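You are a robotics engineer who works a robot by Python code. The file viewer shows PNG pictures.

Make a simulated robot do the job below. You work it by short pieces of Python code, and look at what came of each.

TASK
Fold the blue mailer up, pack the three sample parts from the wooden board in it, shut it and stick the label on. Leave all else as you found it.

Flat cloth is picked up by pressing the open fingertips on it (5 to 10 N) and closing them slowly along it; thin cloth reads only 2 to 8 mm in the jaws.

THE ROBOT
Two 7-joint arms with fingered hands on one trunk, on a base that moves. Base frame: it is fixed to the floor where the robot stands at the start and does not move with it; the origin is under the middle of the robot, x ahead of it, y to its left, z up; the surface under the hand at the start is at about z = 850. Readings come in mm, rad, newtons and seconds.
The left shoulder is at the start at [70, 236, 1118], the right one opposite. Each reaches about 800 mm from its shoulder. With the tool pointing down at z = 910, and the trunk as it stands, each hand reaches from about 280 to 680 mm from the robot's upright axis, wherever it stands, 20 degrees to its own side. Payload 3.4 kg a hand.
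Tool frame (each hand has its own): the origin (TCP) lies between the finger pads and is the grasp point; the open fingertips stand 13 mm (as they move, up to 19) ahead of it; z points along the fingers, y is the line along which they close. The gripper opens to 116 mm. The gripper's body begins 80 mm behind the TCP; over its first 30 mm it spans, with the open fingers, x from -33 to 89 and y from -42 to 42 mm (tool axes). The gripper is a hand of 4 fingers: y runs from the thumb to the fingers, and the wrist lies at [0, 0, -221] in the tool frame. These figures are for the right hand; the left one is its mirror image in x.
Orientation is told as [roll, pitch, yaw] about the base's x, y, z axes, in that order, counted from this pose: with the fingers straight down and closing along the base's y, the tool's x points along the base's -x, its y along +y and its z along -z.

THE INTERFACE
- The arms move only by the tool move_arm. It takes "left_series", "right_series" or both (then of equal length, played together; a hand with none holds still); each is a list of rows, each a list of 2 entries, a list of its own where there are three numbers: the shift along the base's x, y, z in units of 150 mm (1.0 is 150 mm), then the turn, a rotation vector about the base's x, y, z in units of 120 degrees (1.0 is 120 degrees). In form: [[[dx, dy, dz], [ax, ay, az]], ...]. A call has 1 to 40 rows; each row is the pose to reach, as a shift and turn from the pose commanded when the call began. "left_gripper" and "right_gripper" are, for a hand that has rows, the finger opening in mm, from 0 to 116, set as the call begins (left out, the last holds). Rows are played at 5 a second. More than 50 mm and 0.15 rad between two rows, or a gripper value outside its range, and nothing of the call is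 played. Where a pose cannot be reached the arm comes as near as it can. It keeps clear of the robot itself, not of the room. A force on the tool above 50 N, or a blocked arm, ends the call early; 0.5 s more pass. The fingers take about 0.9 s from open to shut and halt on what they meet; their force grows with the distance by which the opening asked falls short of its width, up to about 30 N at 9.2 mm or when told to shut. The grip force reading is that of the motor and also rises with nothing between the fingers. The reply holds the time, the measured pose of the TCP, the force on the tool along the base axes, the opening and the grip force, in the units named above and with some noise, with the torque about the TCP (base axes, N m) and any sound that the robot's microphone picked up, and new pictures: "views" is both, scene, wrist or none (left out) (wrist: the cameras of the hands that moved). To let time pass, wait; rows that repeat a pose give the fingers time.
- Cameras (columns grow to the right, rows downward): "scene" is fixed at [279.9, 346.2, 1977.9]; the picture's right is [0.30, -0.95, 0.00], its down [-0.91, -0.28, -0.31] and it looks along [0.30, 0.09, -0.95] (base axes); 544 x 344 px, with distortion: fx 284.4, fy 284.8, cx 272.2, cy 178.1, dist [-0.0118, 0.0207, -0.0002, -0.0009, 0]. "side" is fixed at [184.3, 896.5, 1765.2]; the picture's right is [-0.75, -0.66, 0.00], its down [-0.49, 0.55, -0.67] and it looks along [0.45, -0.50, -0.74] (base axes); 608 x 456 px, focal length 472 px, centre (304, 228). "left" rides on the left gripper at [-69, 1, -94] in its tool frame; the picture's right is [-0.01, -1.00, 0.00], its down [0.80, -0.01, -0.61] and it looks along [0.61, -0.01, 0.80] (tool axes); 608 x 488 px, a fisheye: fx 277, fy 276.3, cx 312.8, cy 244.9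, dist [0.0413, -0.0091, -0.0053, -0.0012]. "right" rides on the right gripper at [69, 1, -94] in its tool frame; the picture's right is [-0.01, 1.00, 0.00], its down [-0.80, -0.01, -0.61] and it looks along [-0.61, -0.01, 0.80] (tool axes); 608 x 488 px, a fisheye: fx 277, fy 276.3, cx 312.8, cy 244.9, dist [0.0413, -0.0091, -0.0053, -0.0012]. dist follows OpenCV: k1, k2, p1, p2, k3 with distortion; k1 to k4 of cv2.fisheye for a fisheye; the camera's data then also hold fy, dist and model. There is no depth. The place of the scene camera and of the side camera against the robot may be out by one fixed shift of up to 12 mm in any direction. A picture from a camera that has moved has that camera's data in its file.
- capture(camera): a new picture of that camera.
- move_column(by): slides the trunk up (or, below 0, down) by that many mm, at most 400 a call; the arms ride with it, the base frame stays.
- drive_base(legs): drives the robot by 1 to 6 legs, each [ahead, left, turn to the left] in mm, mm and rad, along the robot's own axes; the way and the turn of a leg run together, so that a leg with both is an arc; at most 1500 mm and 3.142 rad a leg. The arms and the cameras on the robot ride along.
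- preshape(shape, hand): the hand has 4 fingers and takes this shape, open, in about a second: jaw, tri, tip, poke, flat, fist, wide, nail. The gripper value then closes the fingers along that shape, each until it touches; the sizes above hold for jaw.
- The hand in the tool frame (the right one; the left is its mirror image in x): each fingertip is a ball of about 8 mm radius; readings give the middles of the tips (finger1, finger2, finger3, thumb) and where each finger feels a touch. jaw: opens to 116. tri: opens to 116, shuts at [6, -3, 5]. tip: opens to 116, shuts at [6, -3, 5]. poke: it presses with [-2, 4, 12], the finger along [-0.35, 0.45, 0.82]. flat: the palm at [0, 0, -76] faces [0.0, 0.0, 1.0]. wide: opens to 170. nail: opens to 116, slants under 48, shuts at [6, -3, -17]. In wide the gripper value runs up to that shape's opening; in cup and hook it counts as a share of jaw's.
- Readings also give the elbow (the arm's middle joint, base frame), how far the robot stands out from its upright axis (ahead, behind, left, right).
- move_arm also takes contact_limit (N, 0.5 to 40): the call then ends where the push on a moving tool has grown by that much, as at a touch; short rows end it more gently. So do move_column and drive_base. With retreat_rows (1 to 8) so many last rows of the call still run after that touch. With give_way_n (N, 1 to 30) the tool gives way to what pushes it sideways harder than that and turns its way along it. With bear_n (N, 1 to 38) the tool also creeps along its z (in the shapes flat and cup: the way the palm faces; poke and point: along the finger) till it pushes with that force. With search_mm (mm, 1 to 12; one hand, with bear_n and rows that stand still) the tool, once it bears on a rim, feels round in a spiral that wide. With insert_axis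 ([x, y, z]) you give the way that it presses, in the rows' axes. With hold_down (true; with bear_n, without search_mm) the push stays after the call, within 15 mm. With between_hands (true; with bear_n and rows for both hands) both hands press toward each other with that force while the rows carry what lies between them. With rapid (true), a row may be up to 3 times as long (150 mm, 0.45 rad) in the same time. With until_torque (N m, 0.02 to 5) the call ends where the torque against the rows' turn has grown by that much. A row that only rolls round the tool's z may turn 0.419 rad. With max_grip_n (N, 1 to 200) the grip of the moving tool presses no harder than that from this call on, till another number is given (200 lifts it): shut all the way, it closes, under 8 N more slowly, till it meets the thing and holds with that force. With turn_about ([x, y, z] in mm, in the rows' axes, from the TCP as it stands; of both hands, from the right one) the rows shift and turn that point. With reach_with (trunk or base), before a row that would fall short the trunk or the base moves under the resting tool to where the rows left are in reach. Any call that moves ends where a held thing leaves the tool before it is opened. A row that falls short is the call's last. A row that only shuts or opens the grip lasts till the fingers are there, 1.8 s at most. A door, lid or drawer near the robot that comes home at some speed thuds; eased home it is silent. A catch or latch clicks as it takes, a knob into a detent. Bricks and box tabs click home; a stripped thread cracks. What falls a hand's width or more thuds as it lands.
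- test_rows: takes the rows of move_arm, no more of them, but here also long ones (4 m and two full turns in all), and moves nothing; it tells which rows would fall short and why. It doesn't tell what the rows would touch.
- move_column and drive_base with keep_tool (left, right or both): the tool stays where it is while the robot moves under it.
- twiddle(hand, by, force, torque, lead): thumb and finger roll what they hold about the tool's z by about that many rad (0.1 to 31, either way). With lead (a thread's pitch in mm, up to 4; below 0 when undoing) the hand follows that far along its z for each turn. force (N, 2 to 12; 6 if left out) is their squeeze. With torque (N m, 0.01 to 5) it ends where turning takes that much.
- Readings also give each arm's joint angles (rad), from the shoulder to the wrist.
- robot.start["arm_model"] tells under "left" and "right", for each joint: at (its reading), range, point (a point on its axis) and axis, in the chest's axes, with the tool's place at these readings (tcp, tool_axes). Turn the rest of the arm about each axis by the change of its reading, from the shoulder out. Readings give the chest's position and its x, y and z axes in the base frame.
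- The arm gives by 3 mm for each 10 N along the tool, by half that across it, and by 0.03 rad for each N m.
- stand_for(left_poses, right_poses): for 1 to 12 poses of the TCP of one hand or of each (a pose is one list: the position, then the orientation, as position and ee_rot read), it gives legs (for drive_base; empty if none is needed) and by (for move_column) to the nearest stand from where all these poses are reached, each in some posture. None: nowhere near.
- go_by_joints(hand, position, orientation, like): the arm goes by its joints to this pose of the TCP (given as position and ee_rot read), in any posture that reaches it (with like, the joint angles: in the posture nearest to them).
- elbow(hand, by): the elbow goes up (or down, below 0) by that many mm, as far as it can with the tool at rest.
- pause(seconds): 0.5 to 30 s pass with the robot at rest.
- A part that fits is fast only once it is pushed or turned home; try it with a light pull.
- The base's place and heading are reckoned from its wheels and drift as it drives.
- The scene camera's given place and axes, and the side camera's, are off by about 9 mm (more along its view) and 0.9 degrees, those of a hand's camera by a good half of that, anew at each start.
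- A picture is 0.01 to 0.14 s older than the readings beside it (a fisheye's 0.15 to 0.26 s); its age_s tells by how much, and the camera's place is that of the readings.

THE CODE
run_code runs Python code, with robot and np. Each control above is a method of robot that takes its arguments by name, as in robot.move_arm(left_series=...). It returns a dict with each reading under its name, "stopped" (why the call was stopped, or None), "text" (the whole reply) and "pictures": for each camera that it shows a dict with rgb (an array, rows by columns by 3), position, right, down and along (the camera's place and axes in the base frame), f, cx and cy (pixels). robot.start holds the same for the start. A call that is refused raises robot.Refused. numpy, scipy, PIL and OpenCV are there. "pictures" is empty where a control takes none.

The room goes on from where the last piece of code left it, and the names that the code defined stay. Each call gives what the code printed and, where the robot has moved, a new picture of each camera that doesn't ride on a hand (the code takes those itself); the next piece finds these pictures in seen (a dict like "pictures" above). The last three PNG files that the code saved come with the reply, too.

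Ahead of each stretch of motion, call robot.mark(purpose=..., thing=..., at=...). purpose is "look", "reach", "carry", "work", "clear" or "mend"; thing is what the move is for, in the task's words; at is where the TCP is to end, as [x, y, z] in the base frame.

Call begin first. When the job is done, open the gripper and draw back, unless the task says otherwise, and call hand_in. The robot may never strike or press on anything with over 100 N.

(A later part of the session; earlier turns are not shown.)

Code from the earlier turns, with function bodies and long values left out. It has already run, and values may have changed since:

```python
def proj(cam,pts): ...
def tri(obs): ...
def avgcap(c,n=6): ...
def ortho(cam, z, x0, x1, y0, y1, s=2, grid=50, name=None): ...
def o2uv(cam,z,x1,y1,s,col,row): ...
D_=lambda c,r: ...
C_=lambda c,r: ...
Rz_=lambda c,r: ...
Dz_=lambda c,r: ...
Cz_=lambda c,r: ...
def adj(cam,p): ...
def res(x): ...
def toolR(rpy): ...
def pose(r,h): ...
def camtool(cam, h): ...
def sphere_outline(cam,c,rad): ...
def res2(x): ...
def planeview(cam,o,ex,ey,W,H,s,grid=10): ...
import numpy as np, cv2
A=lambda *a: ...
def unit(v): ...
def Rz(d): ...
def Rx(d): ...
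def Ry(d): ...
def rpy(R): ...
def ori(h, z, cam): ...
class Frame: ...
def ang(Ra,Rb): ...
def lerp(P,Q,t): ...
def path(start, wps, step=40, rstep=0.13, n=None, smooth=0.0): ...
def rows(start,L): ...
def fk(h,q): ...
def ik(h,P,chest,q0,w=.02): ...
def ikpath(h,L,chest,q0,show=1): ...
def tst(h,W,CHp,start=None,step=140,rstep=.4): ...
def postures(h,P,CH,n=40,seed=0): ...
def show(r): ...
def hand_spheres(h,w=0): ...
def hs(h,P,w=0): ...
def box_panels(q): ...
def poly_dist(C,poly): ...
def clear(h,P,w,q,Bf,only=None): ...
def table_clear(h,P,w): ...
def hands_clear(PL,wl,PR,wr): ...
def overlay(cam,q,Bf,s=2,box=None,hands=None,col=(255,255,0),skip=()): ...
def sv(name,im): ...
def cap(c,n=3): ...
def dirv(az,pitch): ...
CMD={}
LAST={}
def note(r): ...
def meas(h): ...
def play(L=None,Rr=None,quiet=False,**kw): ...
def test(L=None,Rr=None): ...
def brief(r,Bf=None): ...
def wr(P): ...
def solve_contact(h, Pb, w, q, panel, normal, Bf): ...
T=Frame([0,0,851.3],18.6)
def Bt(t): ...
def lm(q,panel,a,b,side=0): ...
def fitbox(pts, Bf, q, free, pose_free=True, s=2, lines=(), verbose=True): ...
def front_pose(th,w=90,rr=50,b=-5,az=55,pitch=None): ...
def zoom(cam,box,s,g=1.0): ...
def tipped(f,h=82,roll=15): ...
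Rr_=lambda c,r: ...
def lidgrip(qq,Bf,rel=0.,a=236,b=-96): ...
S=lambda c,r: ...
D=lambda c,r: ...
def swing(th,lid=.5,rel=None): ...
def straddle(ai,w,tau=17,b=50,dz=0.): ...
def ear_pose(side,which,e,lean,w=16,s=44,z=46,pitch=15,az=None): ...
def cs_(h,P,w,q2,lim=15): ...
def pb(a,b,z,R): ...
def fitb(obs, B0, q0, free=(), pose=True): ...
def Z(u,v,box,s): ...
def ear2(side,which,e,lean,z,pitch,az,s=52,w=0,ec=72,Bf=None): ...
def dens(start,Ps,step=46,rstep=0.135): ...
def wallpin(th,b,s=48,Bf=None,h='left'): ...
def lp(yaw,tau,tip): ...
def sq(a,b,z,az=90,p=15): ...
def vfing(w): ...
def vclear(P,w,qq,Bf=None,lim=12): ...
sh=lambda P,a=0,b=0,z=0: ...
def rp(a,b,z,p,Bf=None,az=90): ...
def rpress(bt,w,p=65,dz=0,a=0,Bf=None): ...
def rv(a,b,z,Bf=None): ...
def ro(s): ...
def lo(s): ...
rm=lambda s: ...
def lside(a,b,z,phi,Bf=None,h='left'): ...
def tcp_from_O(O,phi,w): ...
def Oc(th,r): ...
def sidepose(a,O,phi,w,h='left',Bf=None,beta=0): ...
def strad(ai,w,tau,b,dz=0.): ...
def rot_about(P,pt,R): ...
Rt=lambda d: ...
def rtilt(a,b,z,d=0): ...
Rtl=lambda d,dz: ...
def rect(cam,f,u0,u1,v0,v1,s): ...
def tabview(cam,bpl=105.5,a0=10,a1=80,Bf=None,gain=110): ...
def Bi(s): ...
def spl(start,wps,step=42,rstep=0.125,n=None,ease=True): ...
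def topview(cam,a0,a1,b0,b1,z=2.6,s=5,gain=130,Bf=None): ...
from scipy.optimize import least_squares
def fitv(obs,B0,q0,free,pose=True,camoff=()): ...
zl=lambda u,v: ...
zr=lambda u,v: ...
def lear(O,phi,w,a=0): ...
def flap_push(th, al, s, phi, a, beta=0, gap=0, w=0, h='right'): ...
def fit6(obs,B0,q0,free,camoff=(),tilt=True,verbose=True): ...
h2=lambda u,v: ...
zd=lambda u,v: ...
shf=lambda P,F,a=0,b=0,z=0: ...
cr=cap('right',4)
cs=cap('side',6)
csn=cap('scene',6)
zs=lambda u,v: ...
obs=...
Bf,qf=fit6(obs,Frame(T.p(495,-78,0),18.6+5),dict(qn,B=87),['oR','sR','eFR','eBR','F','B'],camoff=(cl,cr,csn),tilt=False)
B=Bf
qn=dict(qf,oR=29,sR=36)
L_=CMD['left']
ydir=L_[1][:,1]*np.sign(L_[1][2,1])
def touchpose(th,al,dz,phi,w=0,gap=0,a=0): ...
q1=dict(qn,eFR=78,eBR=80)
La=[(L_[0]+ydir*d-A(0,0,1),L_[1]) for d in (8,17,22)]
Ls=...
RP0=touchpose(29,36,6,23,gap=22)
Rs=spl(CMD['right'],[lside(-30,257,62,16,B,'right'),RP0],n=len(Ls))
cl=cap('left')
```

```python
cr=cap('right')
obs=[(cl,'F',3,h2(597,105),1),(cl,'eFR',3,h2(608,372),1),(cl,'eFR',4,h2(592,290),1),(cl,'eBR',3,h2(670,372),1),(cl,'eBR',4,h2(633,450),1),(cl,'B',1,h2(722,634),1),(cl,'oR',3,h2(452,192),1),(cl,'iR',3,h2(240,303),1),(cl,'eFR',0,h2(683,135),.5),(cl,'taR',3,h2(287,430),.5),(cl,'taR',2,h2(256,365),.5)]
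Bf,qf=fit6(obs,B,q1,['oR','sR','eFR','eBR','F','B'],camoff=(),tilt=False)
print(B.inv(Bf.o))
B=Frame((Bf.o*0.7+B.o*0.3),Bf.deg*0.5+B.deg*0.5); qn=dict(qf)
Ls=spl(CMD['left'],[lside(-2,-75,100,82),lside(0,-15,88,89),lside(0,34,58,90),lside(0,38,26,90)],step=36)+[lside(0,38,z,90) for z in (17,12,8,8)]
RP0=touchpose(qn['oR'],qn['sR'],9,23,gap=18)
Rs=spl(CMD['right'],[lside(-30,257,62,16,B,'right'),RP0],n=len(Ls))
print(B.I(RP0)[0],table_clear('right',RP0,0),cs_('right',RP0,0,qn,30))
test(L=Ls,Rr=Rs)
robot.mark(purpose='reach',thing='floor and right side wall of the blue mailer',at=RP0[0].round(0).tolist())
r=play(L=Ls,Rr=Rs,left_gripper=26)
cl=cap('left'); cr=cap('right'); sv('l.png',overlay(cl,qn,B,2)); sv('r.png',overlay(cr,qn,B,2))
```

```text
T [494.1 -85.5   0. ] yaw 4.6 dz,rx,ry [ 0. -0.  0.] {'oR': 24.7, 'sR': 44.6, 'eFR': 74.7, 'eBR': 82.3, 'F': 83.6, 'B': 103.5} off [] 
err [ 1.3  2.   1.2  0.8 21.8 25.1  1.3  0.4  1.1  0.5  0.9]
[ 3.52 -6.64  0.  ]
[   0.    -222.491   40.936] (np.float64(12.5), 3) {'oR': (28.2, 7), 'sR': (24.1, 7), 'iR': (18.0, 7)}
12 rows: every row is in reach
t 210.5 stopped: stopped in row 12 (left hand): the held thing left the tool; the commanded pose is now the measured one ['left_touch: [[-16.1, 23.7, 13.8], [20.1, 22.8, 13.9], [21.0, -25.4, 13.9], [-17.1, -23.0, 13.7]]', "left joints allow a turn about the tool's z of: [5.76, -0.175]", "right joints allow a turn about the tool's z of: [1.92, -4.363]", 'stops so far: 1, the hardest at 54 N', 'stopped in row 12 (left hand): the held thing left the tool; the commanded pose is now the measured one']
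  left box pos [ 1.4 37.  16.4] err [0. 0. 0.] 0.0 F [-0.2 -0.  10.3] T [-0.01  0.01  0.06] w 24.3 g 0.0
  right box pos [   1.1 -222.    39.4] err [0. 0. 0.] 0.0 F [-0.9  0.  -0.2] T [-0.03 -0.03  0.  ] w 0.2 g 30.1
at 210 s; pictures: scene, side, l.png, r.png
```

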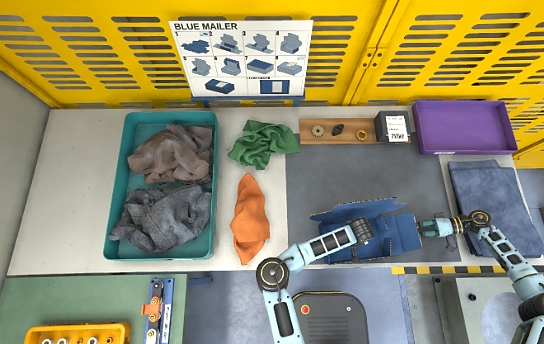

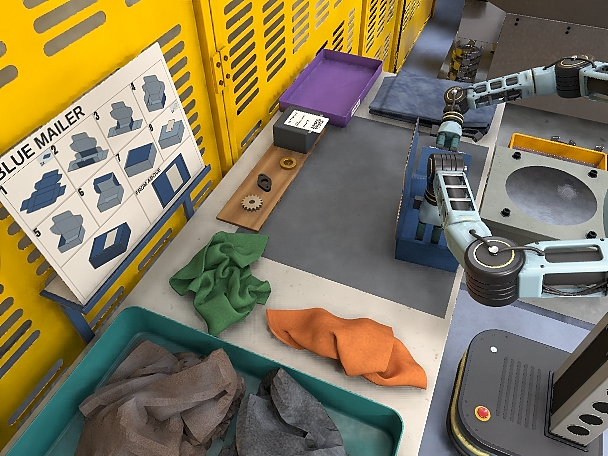

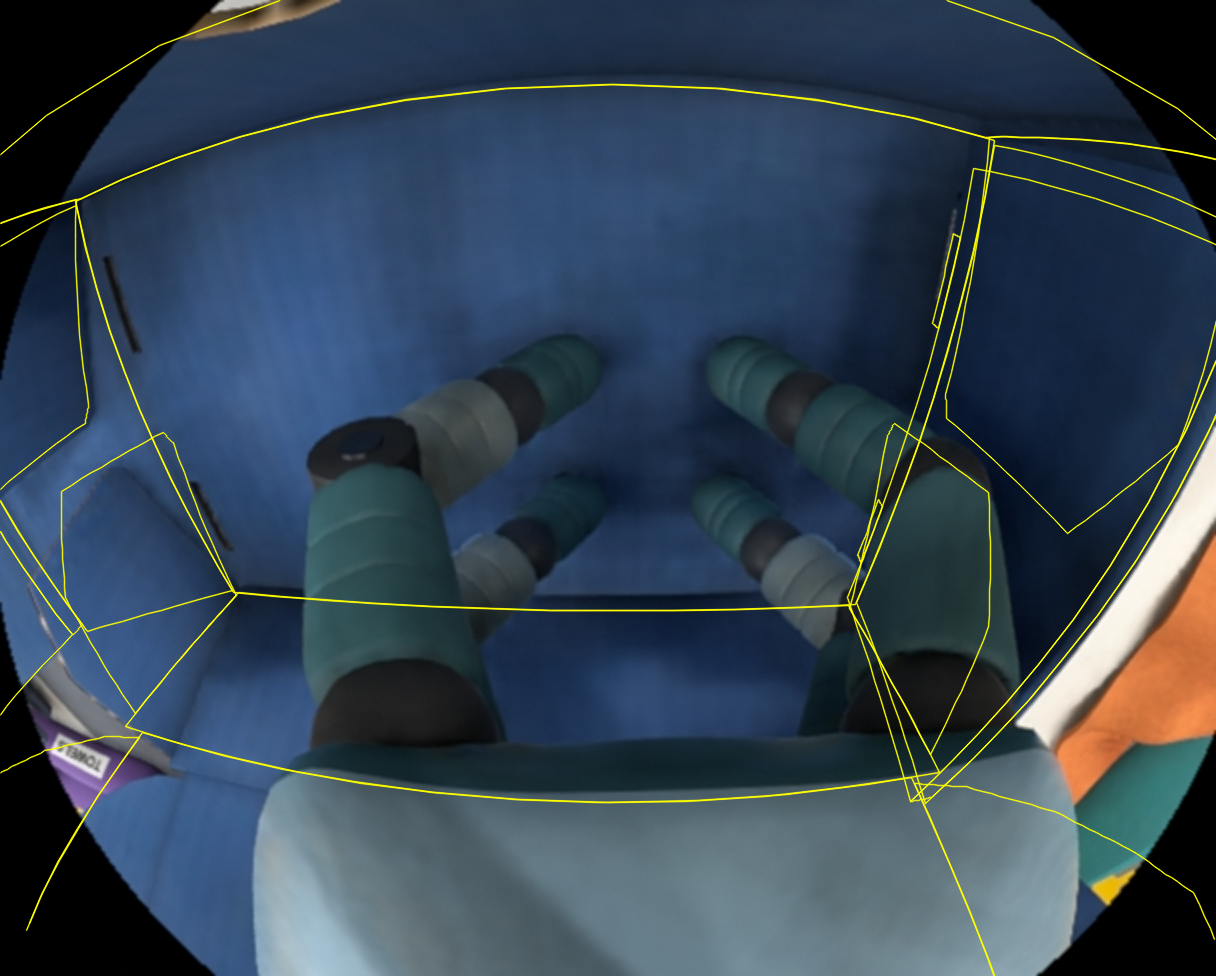

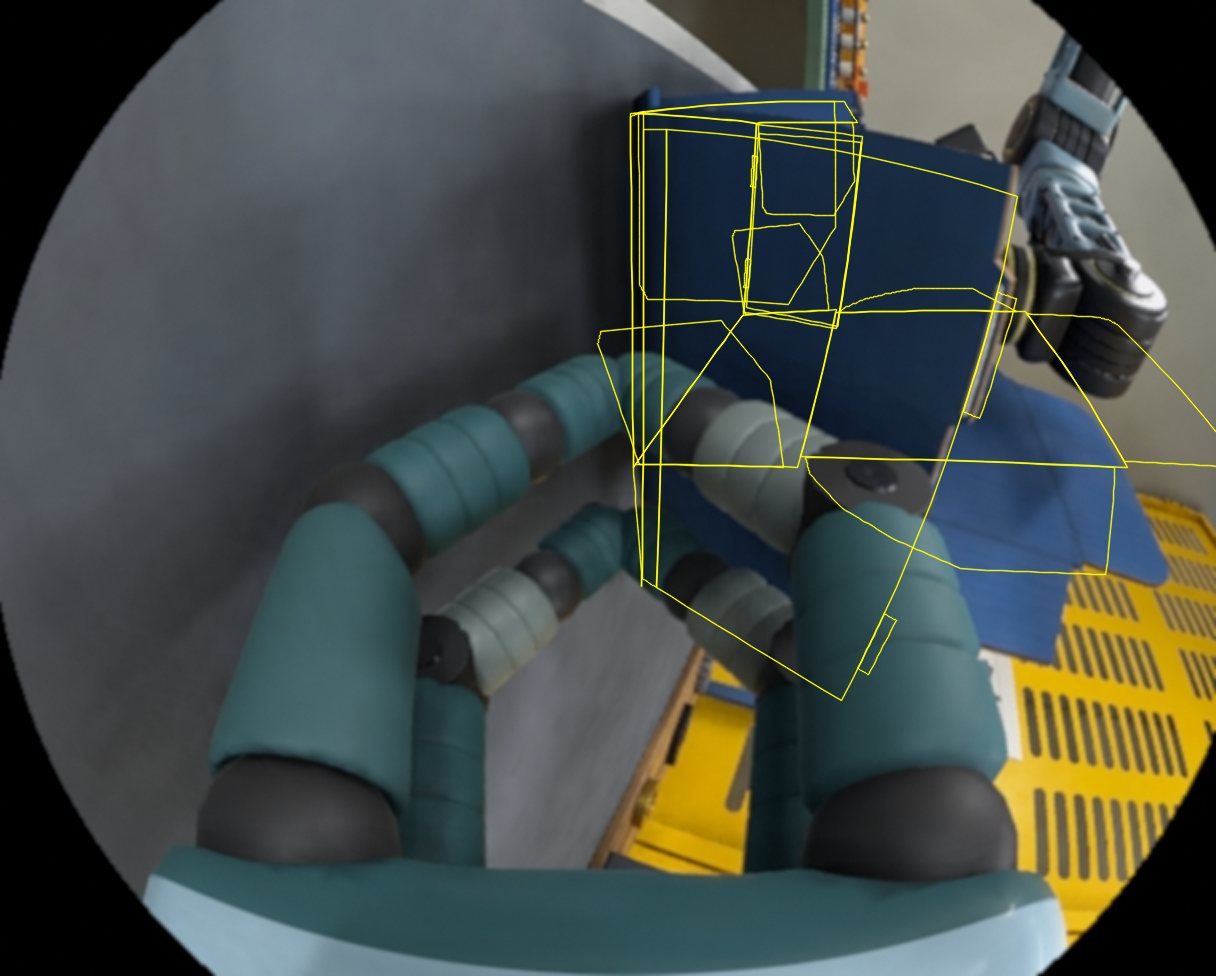

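```python
B=Frame(B.p(-3.5,0,0),B.deg); qn.update(B=87,eBR=72)
LH=(CMD['left'][0]-A(0,0,6),CMD['left'][1])
Rs=[touchpose(25,42,9,23,gap=9),touchpose(26,42,9,23),touchpose(33,44,7,22),touchpose(41,44,4,21),touchpose(49,44,1,20)]
print([B.I(P)[0].round(0) for P in Rs])
robot.mark(purpose='work',thing='right outer side wall of the blue mailer',at=Rs[-1][0].round(0).tolist())
r=play(L=[LH]*len(Rs),Rr=Rs)
if not r['stopped'] and np.linalg.norm(r['right_contact_force'])<5:
    qn.update(oR=49)
cl=cap('left'); cr=cap('right'); sv('l.png',overlay(cl,qn,B,2)); sv('r.png',overlay(cr,qn,B,2))
```

```text
[array([  -0., -214.,   41.]), array([   0., -203.,   42.]), array([   0., -195.,   48.]), array([  -0., -187.,   53.]), array([  -0., -178.,   58.])]
t 211.2 stopped: stopped in row 1 (left hand): the held thing left the tool; the commanded pose is now the measured one ['left_touch: [[-15.7, 25.9, 14.1], [20.7, 26.3, 14.2], -, -]', "left joints allow a turn about the tool's z of: [5.76, -0.175]", "right joints allow a turn about the tool's z of: [1.92, -4.363]", 'stops so far: 1, the hardest at 54 N', 'stopped in row 1 (left hand): the held thing left the tool; the commanded pose is now the measured one']
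  left box pos [ 5.7 37.8 15.5] err [0. 0. 0.] 0.0 F [-0.4  1.1  2.9] T [-0.09 -0.06  0.  ] w 27.8 g 0.0
  right box pos [   4.1 -221.    39.7] err [0. 0. 0.] 0.0 F [ 1.  -0.3 -0.7] T [-0.01  0.02 -0.01] w 0.2 g 30.1
at 211 s; pictures: scene, side, l.png, r.png
```

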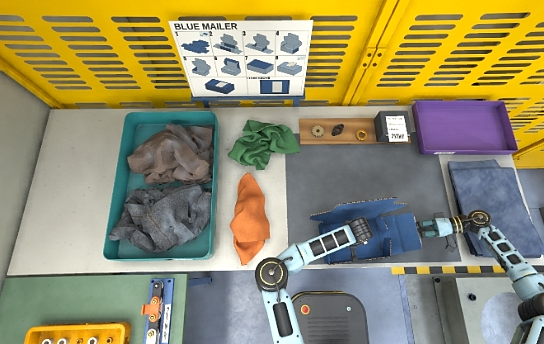

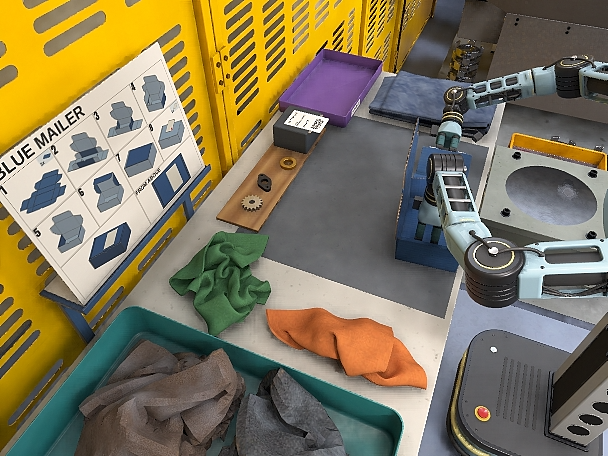

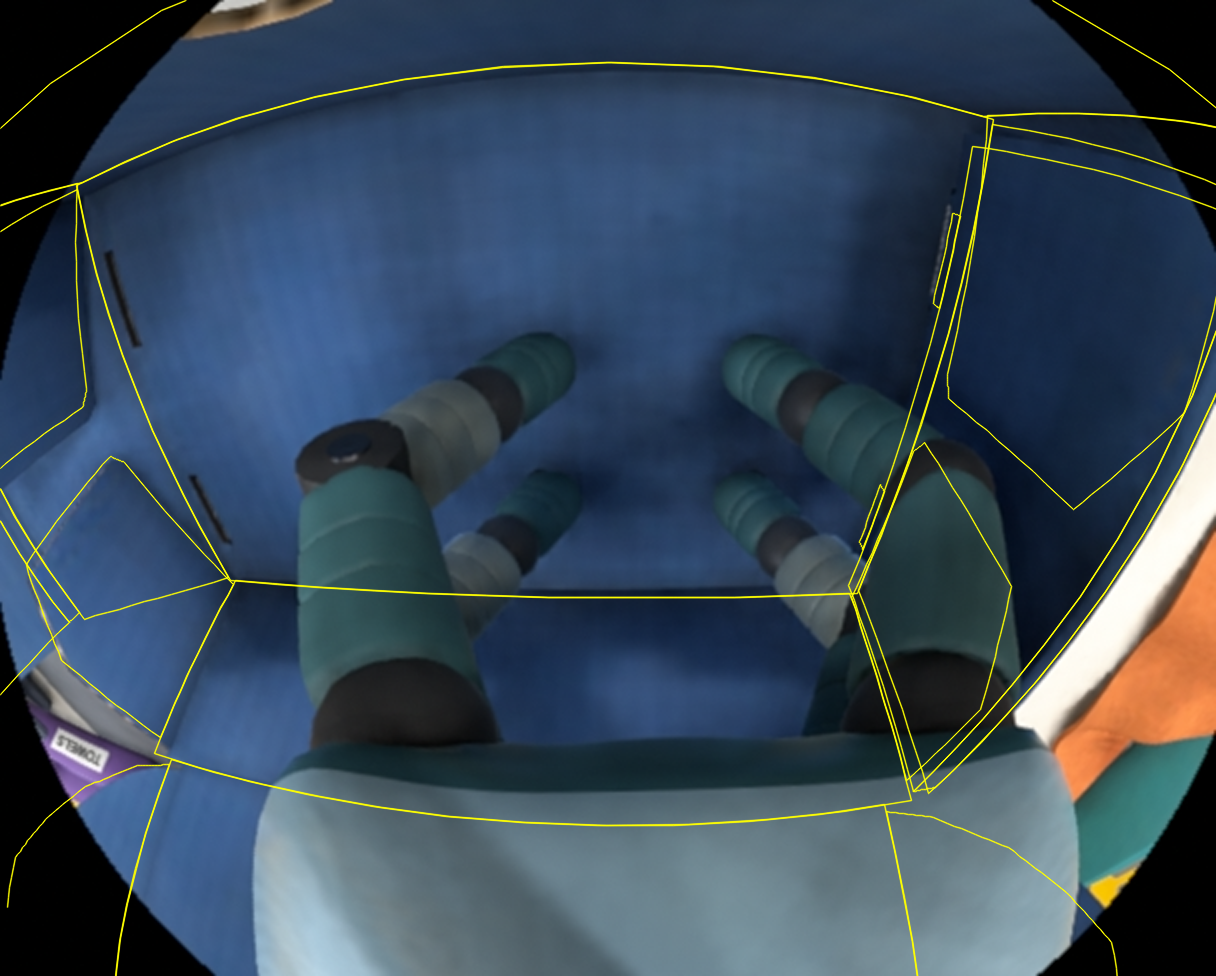

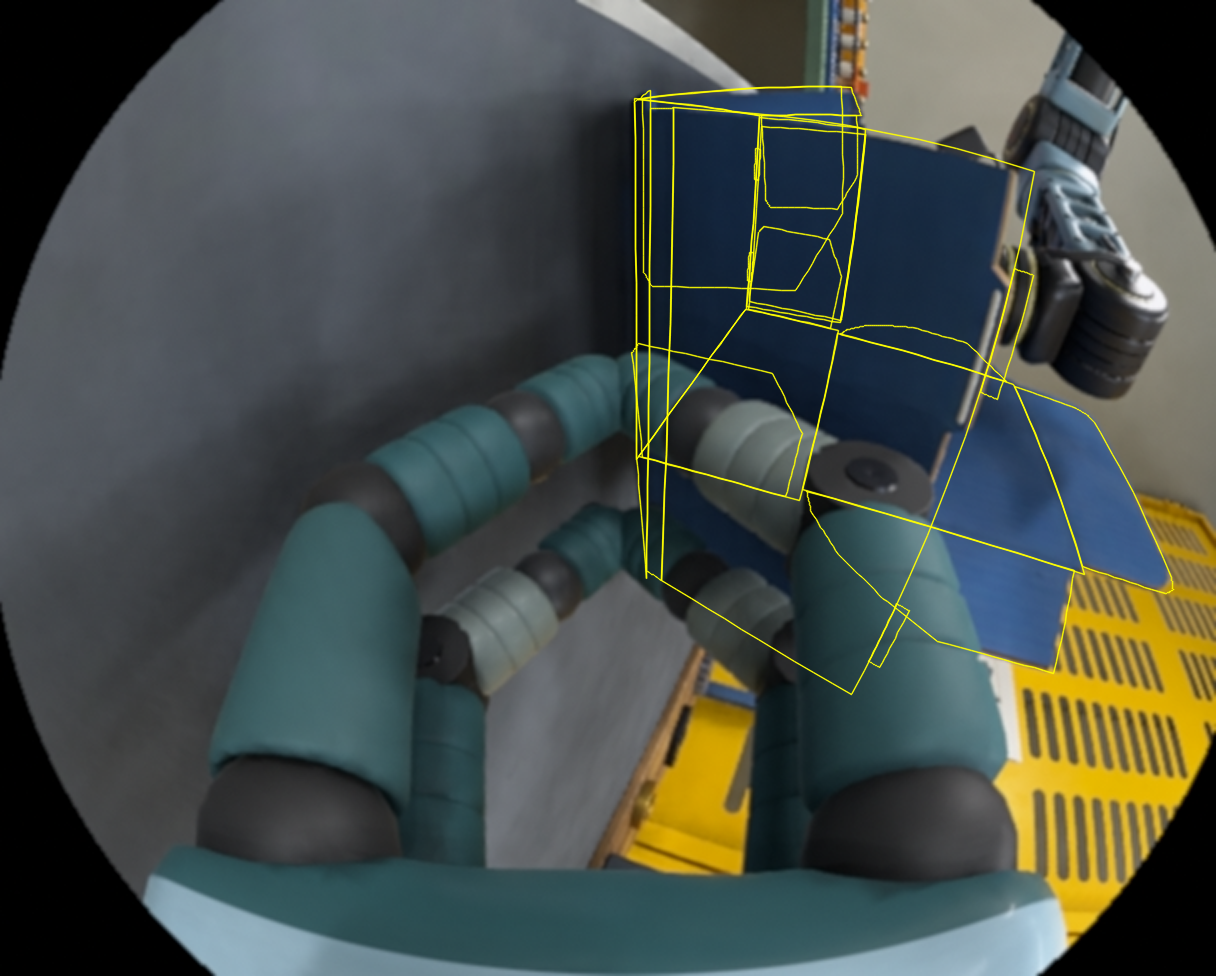

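```python
LH=(CMD['left'][0]-A(0,0,7),CMD['left'][1])
r=play(L=[LH]*len(Rs),Rr=Rs,left_gripper=34)
if not r['stopped'] and np.linalg.norm(r['right_contact_force'])<5:
    qn.update(oR=49)
cl=cap('left'); cr=cap('right'); sv('l.png',overlay(cl,qn,B,2)); sv('r.png',overlay(cr,qn,B,2))
```

```text
t 212.8 stopped: None ['left_touch: [[-17.2, 27.9, 14.1], [18.5, 26.2, 12.7], [18.8, -26.7, 14.4], [-18.1, -27.5, 14.1]]', "left joints allow a turn about the tool's z of: [5.76, -0.175]", "right joints allow a turn about the tool's z of: [1.92, -4.538]", 'stops so far: 1, the hardest at 54 N']
  left box pos [ 6.2 38.2 14.3] err [0.5 0.3 5.8] 0.004 F [-1.3  1.9 17.2] T [-0.19 -0.01  0.03] w 34.9 g 0.1
  right box pos [  -1.  -180.    58.5] err [-1.  -2.   0.9] 0.004 F [ 0.  -4.4  1.3] T [-0.06  0.01 -0.02] w 0.2 g 29.7
at 213 s; pictures: scene, side, l.png, r.png
```

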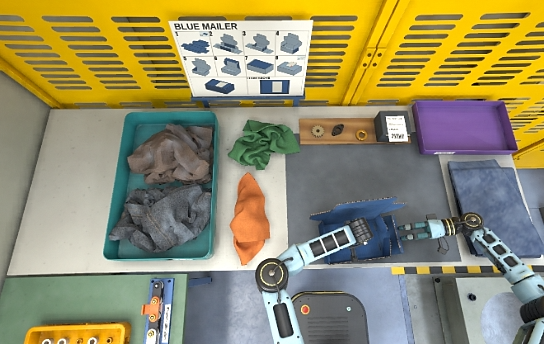

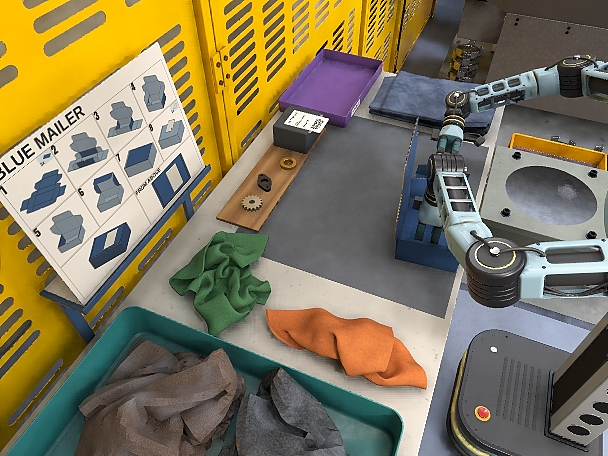

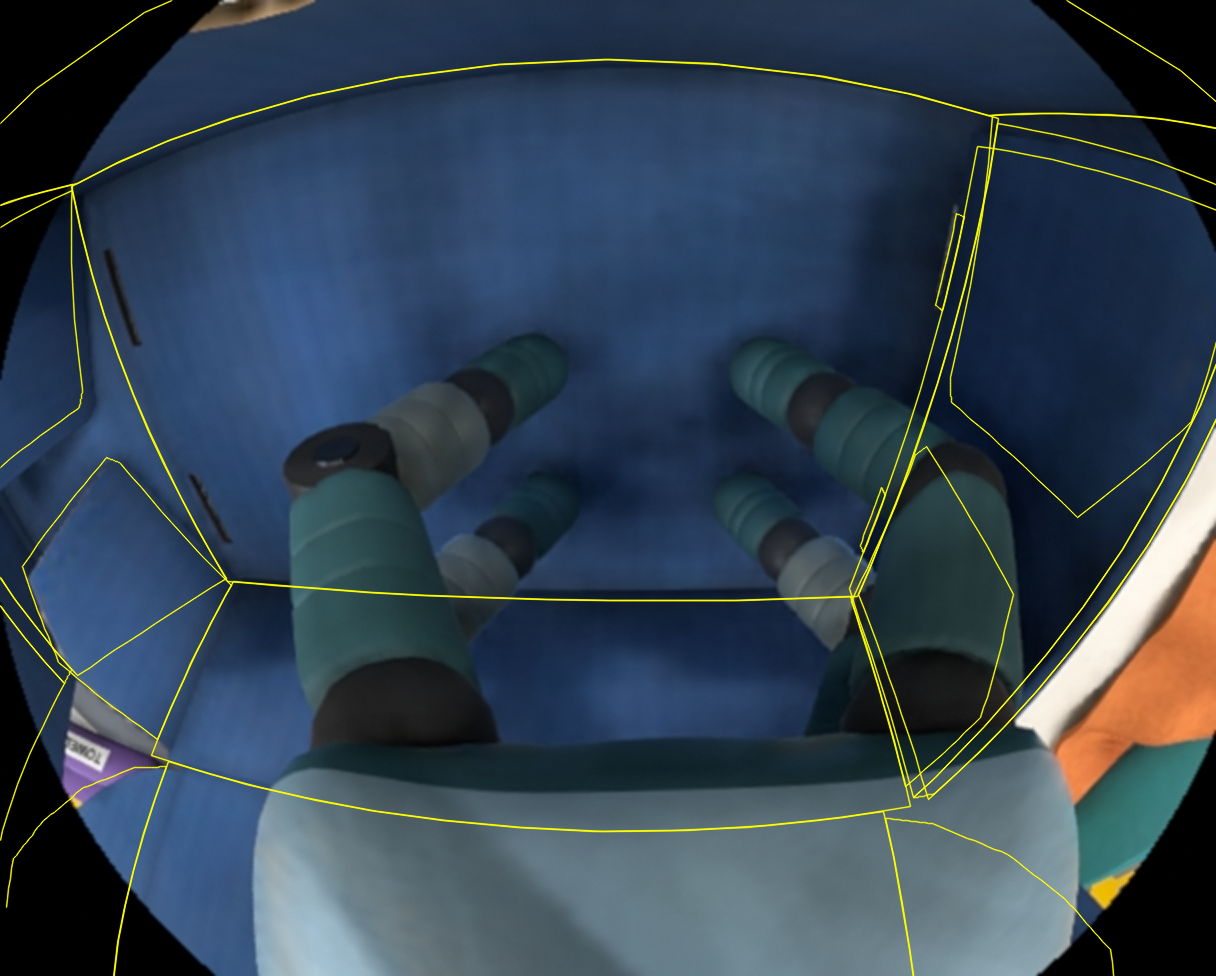

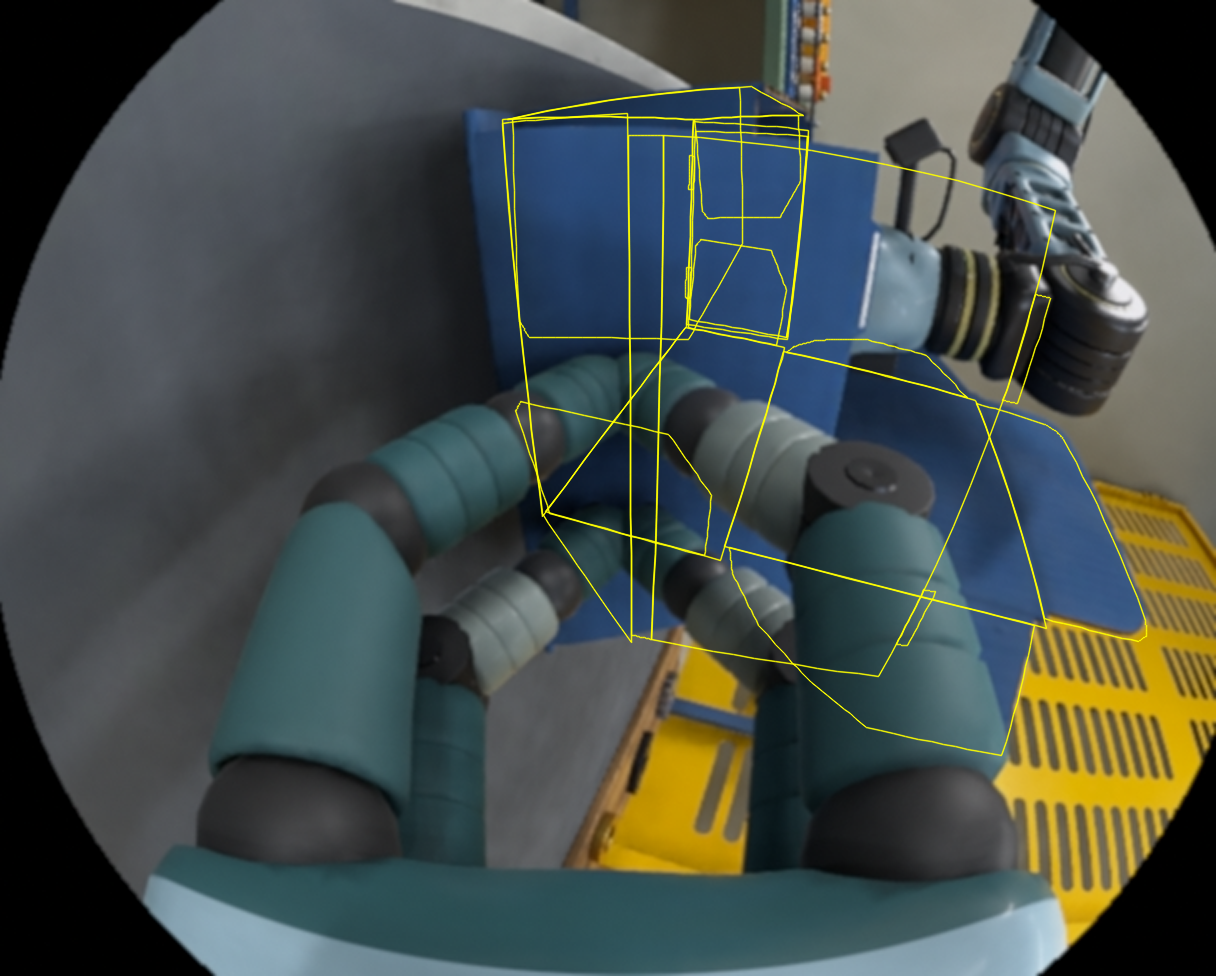

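```python
def fit6(obs,B0,q0,free,camoff=(),tilt=False,verbose=True,wq=0.05,wp=0.02):
    def unpack(x):
        Bf=Frame(B0.p(x[0],x[1],0),B0.deg+x[2]); q_=dict(q0)
        for i,k in enumerate(free): q_[k]=q0.get(k,0)+x[6+i]
        return Bf,q_,Rx(x[4])@Ry(x[5]),x[3]
    def res(x):
        Bf,q_,Rt,dz=unpack(x); bp=box_panels(q_); out=[]
        offs={id(c):x[6+len(free)+3*j:9+len(free)+3*j] for j,c in enumerate(camoff)}
        for cam,pan,i,uv,wt in obs:
            pl=Rt@(bp[pan][i] if pan else np.array(i,float))+A(0,0,dz)
            out+=list((np.array(proj(cam,(Bf.p(*pl)+offs.get(id(cam),0))[None])).ravel()-uv)*wt)
        out+=list(x[:3]*wp)+list(x[3:6]*(0.05 if tilt else 20))+list(x[6+len(free):]*0.4)+list(x[6:6+len(free)]*wq)
        return np.array(out)
    x=np.zeros(6+len(free)+3*len(camoff))
    def jac(x):
        return np.array([(res(x+d)-res(x-d))/0.1 for d in np.eye(len(x))*0.05]).T
    x=least_squares(res,x,jac=jac).x
    x=least_squares(res,x,jac=jac,loss='soft_l1',f_scale=2).x
    Bf,q_,Rt,dz=unpack(x); e=res(x)[:2*len(obs)].reshape(-1,2)
    if verbose: print('T',T.inv(Bf.o).round(1),'yaw',round(Bf.deg-18.6,1),'d',x[:3].round(1),'dz,rx,ry',x[3:6].round(1),{k:round(float(q_[k]),1) for k in free},'off',x[6+len(free):].round(1),'\nerr',np.linalg.norm(e,axis=1).round(1))
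    return Bf,{k:float(v) for k,v in q_.items()}
sv('l.png',zoom(cl,(0,60,200,460),3,0.7))
obs=[(cl,None,(-52,-106.6,2.6),h2(108,250),1),(cl,None,(-24,-106.6,2.6),h2(138,346),1),(cl,None,(24,-106.6,2.6),h2(194,476),1),(cl,None,(52,-106.6,2.6),h2(228,541),1),
(cl,None,(-49.4,105,3.5),h2(955,206),1),(cl,None,(-27,105,3.5),h2(938,295),1),(cl,'B',1,h2(168,756),1),(cl,'eFR',1,h2(93,395),1),(cl,'eBR',2,h2(105,468),1),(cl,'eBR',3,h2(30,580),1),
(cr,'oR',3,h2(468,110),1),(cr,'iR',3,h2(879,153),1),(cr,'oR',2,h2(548,650),1),(cr,'F',3,h2(758,82),1),(cr,'tuck',2,h2(1146,632),.5)]
Bf,qf=fit6(obs,B,dict(qn,oR=28,sR=78,eFR=73,eBR=72),['oR','sR','eFR','eBR','F','B'],camoff=(cl,cr))
```

```text
T [486.7 -81.1   0. ] yaw 6.1 d [-2.5  3.1  1. ] dz,rx,ry [-0. -0.  0.] {'oR': 25.5, 'sR': 93.4, 'eFR': 73.4, 'eBR': 64.0, 'F': 84.8, 'B': 85.7} off [ 2.5  0.7 -2.6 -2.5 -0.7  1.4] 
err [1.5 1.7 0.7 0.3 0.9 1.2 0.2 3.5 1.3 0.7 0.7 0.2 0.2 0.8 1.2]
at 213 s; pictures: l.png
```

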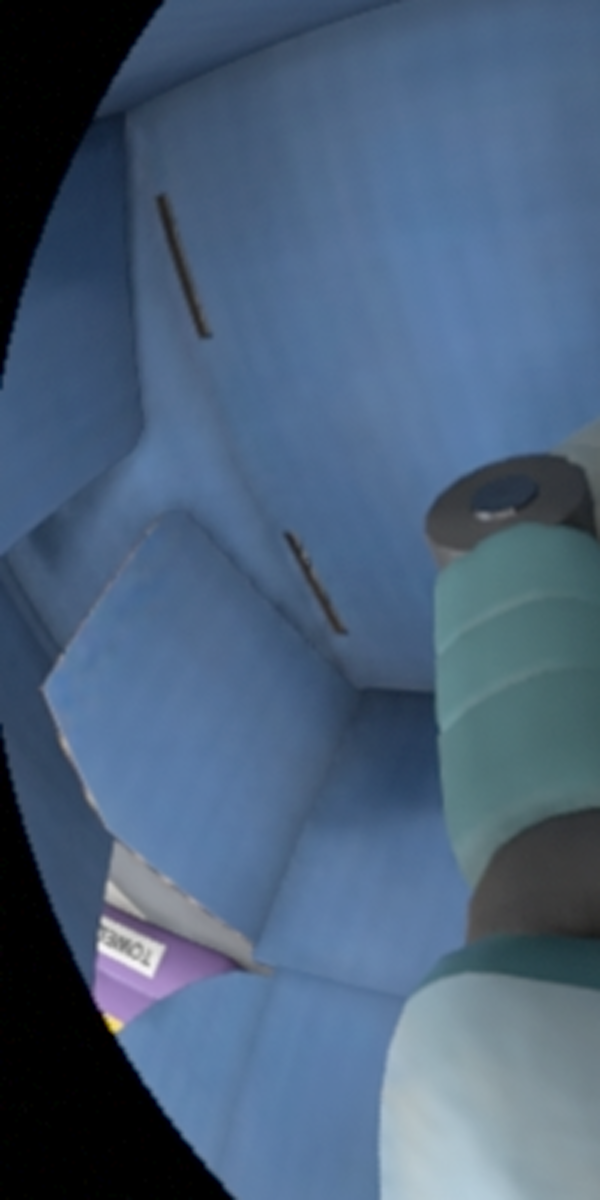

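```python
B=Frame(B.p(-1,3,0),B.deg+0.8); qn=dict(qf,oR=26,sR=46,eFR=70,eBR=64)
L_=CMD['left']
LE0=lear((-74,10.6),74,72)
Ls=[L_]*3+spl(L_,[sh(L_,z=24,b=-14),lside(0,-30,90,85),lside(0,-92,100,78),sh(LE0,z=45),sh(LE0,z=8)],step=34)+[sh(LE0,z=1),sh(LE0,z=-4),sh(LE0,z=-5)]
RP0=touchpose(26,46,7,23,gap=9)
Rs=spl(CMD['right'],[RP0],n=4); Rs+= [RP0]*(len(Ls)-4)
for PL,PR in zip(Ls,Rs):
    hc=hands_clear(PL,72,PR,0); hc=hc[0] if isinstance(hc,tuple) else hc
    print(B.I(PL)[0].round(0),cs_('left',PL,72,qn,12),'|',B.I(PR)[0].round(0),round(float(hc)))
test(L=Ls,Rr=Rs)
```

```text
[ 7. 35.  8.] {'base': (-7.5, 7), 'eFL': (7.6, 3), 'eBL': (8.0, 3), 'oL': (10.4, 3), 'iL': (3.9, 3)} | [  -1. -187.   54.] 139
[ 7. 35.  8.] {'base': (-7.5, 7), 'eFL': (7.6, 3), 'eBL': (8.0, 3), 'oL': (10.4, 3), 'iL': (3.9, 3)} | [  -1. -196.   49.] 148
[ 7. 35.  8.] {'base': (-7.5, 7), 'eFL': (7.6, 3), 'eBL': (8.0, 3), 'oL': (10.4, 3), 'iL': (3.9, 3)} | [  -0. -206.   43.] 158
[ 7. 26. 24.] {'base': (8.4, 7)} | [  -0. -210.   40.] 154
[ 6.  9. 50.] {} | [  -0. -210.   40.] 142
[ 3. -8. 74.] {} | [  -0. -210.   40.] 136
[ -0. -33.  91.] {} | [  -0. -210.   40.] 117
[ -1. -63.  97.] {} | [  -0. -210.   40.] 94
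[  0. -93. 100.] {} | [  -0. -210.   40.] 72
[  -0. -113.   79.] {} | [  -0. -210.   40.] 45
[  -0. -115.   49.] {'eBR': (7.9, 6)} | [  -0. -210.   40.] 29
[  -0. -115.   36.] {'base': (8.0, 7), 'eFR': (10.0, 5), 'eBR': (3.6, 5), 'oR': (8.3, 7)} | [  -0. -210.   40.] 28
[  -0. -115.   29.] {'base': (1.0, 7), 'eFR': (10.0, 5), 'eBR': (3.4, 5), 'oR': (2.0, 7), 'sR': (11.6, 7)} | [  -0. -210.   40.] 29
[  -0. -115.   24.] {'base': (-4.0, 7), 'eFR': (10.1, 5), 'eBR': (3.4, 5), 'oR': (-2.5, 7), 'sR': (11.6, 7)} | [  -0. -210.   40.] 30
[  -0. -115.   23.] {'base': (-5.0, 7), 'eFR': (10.1, 5), 'eBR': (3.4, 5), 'oR': (-3.4, 7), 'sR': (11.8, 7)} | [  -0. -210.   40.] 31
15 rows: every row is in reach
at 213 s; pictures: scene, side
```

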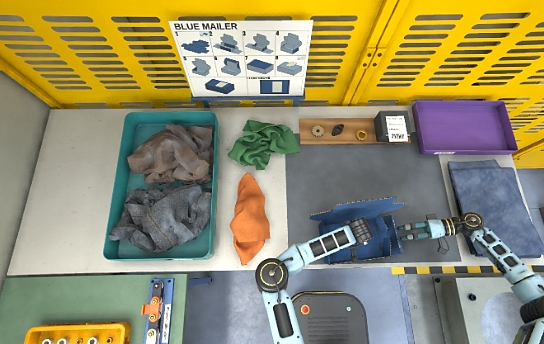

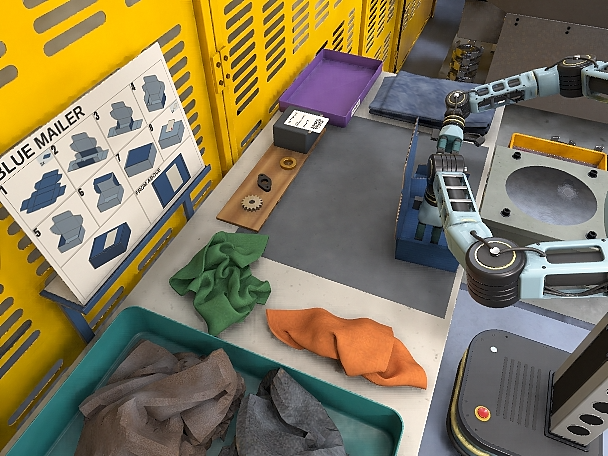

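```python
robot.mark(purpose='mend',thing='right side wall and ears of the blue mailer',at=RP0[0].round(0).tolist())
r=play(Rr=spl(CMD['right'],[RP0],n=3),quiet=True)
LE0=lear((-74,10.6),72,79)
Ls=spl(L_,[sh(L_,z=22,b=-16),lside(0,-30,88,85),lside(0,-94,100,77),sh(LE0,z=45),sh(LE0,z=8)],step=34)+[sh(LE0,z=1),sh(LE0,z=-4),sh(LE0,z=-5)]
print(cs_('left',LE0,79,qn,14),[cs_('left',P,79,qn,10) for P in Ls[4:9]])
robot.mark(purpose='mend',thing='right ears of the blue mailer',at=LE0[0].round(0).tolist())
r=play(L=Ls,left_gripper=79)
cl=cap('left'); cr=cap('right'); sv('l.png',overlay(cl,qn,B,2)); sv('r.png',overlay(cr,qn,B,2))
```

```text
{'base': (-0.0, 7), 'eBR': (8.5, 5), 'oR': (3.2, 7), 'sR': (7.0, 7), 'iR': (7.7, 7)} [{}, {}, {}, {}, {'base': (8.0, 7), 'eBR': (9.9, 5), 'sR': (9.7, 7), 'iR': (9.5, 7)}]
t 216.8 stopped: None ['left_touch: [-, -, [17.4, -52.7, 11.8], [-19.6, -52.2, 12.1]]', "left joints allow a turn about the tool's z of: [5.76, -0.175]", 'stops so far: 1, the hardest at 54 N']
  left box pos [   0.8 -116.4   29.6] err [0.8 1.2 4.6] 0.013 F [ 0.7 -0.7  9.1] T [ 0.43 -0.02 -0.04] w 77.0 g 0.1
  right box pos [  -0.2 -209.3   41.7] err [-0.2  1.1  1.3] 0.002 F [-0.2 -0.5  0.4] T [-0.04 -0.    0.  ] w 0.2 g 29.6
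at 217 s; pictures: scene, side, l.png, r.png
```

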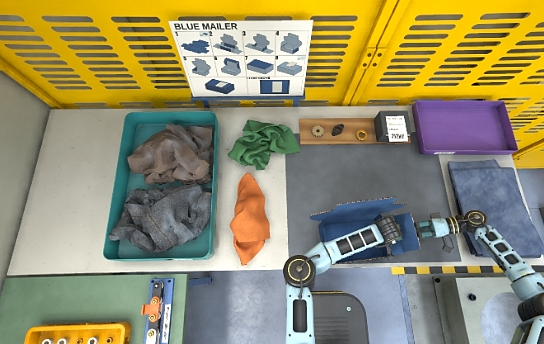

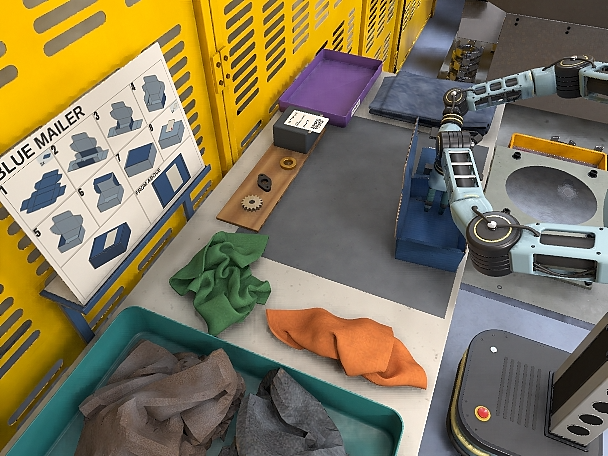

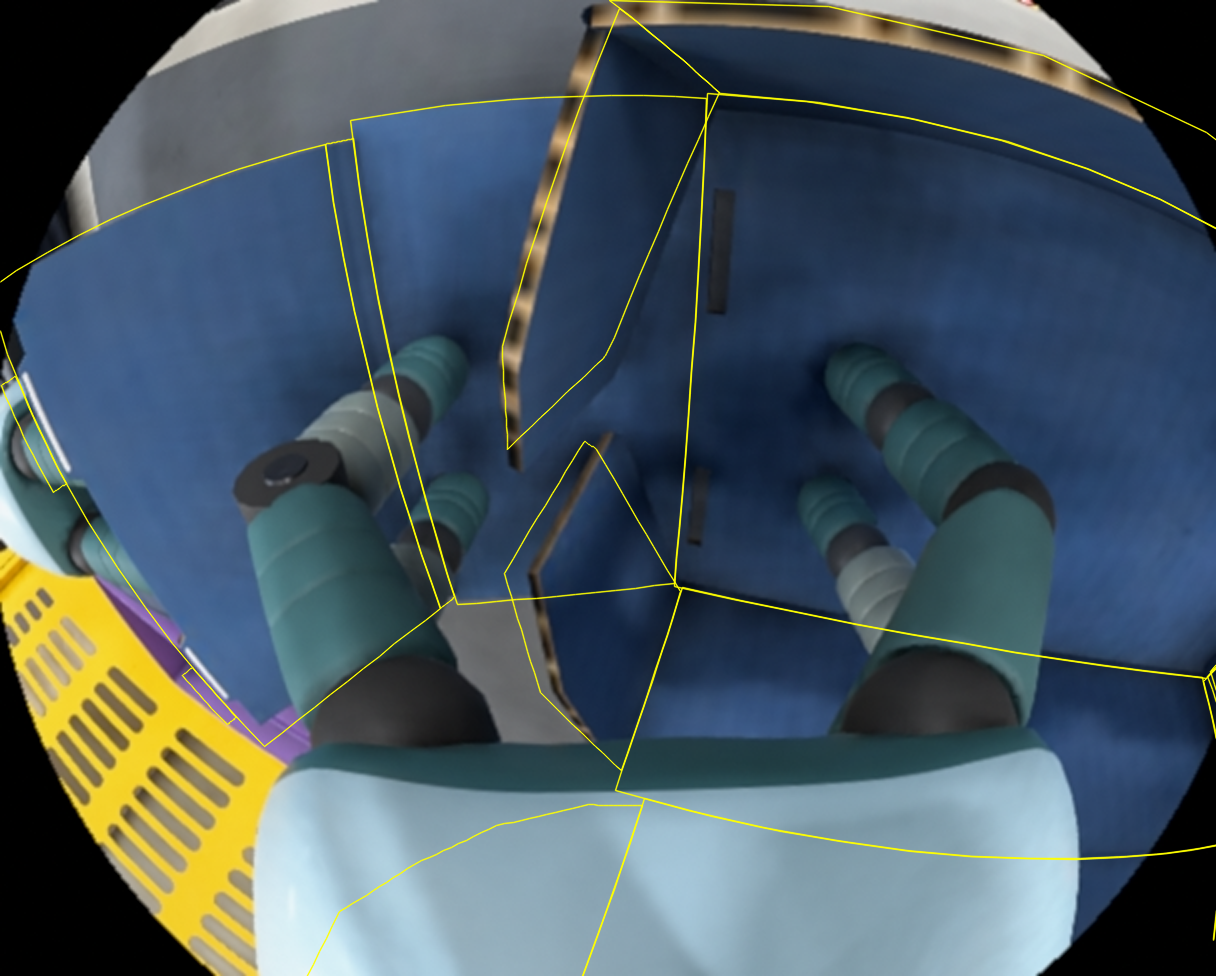

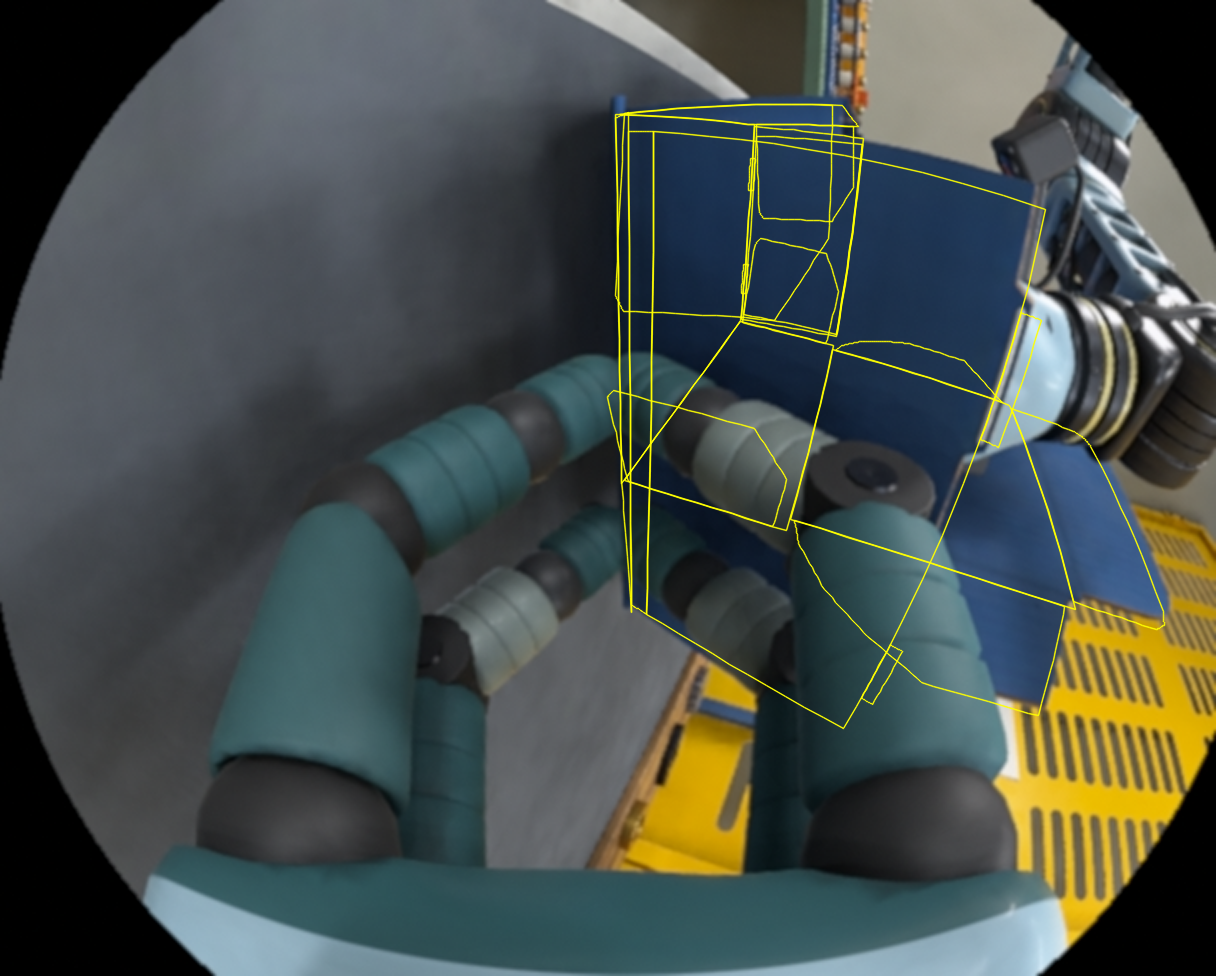

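```python
Ls=[lear((-74,4.5),p,w) for p,w in ((73,55),(74,30),(74,12),(73,6))]+[lear((-74+dd,4.0),p,6) for p,dd in ((70,0.4),(68,0.7),(68,0.7))]
robot.mark(purpose='work',thing='right ears of the blue mailer',at=Ls[-1][0].round(0).tolist())
r=play(L=Ls,left_gripper=6)
qn.update(eFR=114,eBR=114,sR=52)
cl=cap('left'); cr=cap('right'); sv('l.png',overlay(cl,qn,B,2)); sv('r.png',overlay(cr,qn,B,2))
print(r['left_fingertips'])
```

```text
t 218.8 stopped: None ['left_touch: [[-21.0, 5.5, -0.4], [21.2, 5.9, -0.3], [15.3, -1.3, 1.9], [-17.2, -4.8, 3.9]]', "left joints allow a turn about the tool's z of: [5.76, -0.175]", 'stops so far: 1, the hardest at 54 N']
  left box pos [ -0.4 -80.4  14.8] err [-0.4  1.2  2. ] 0.001 F [0.  0.1 4. ] T [ 0.03  0.03 -0.02] w 16.4 g 10.4
  right box pos [   0.8 -210.2   41.8] err [0.8 0.2 1.4] 0.002 F [0.2 0.2 0.1] T [-0.03 -0.01  0.  ] w 0.2 g 30.2
[[-19.3, 9.7, 1.5], [18.9, 11.6, 1.2], [19.4, -5.8, 0.4], [-17.6, -7.5, 0.8]]
at 219 s; pictures: scene, side, l.png, r.png
```

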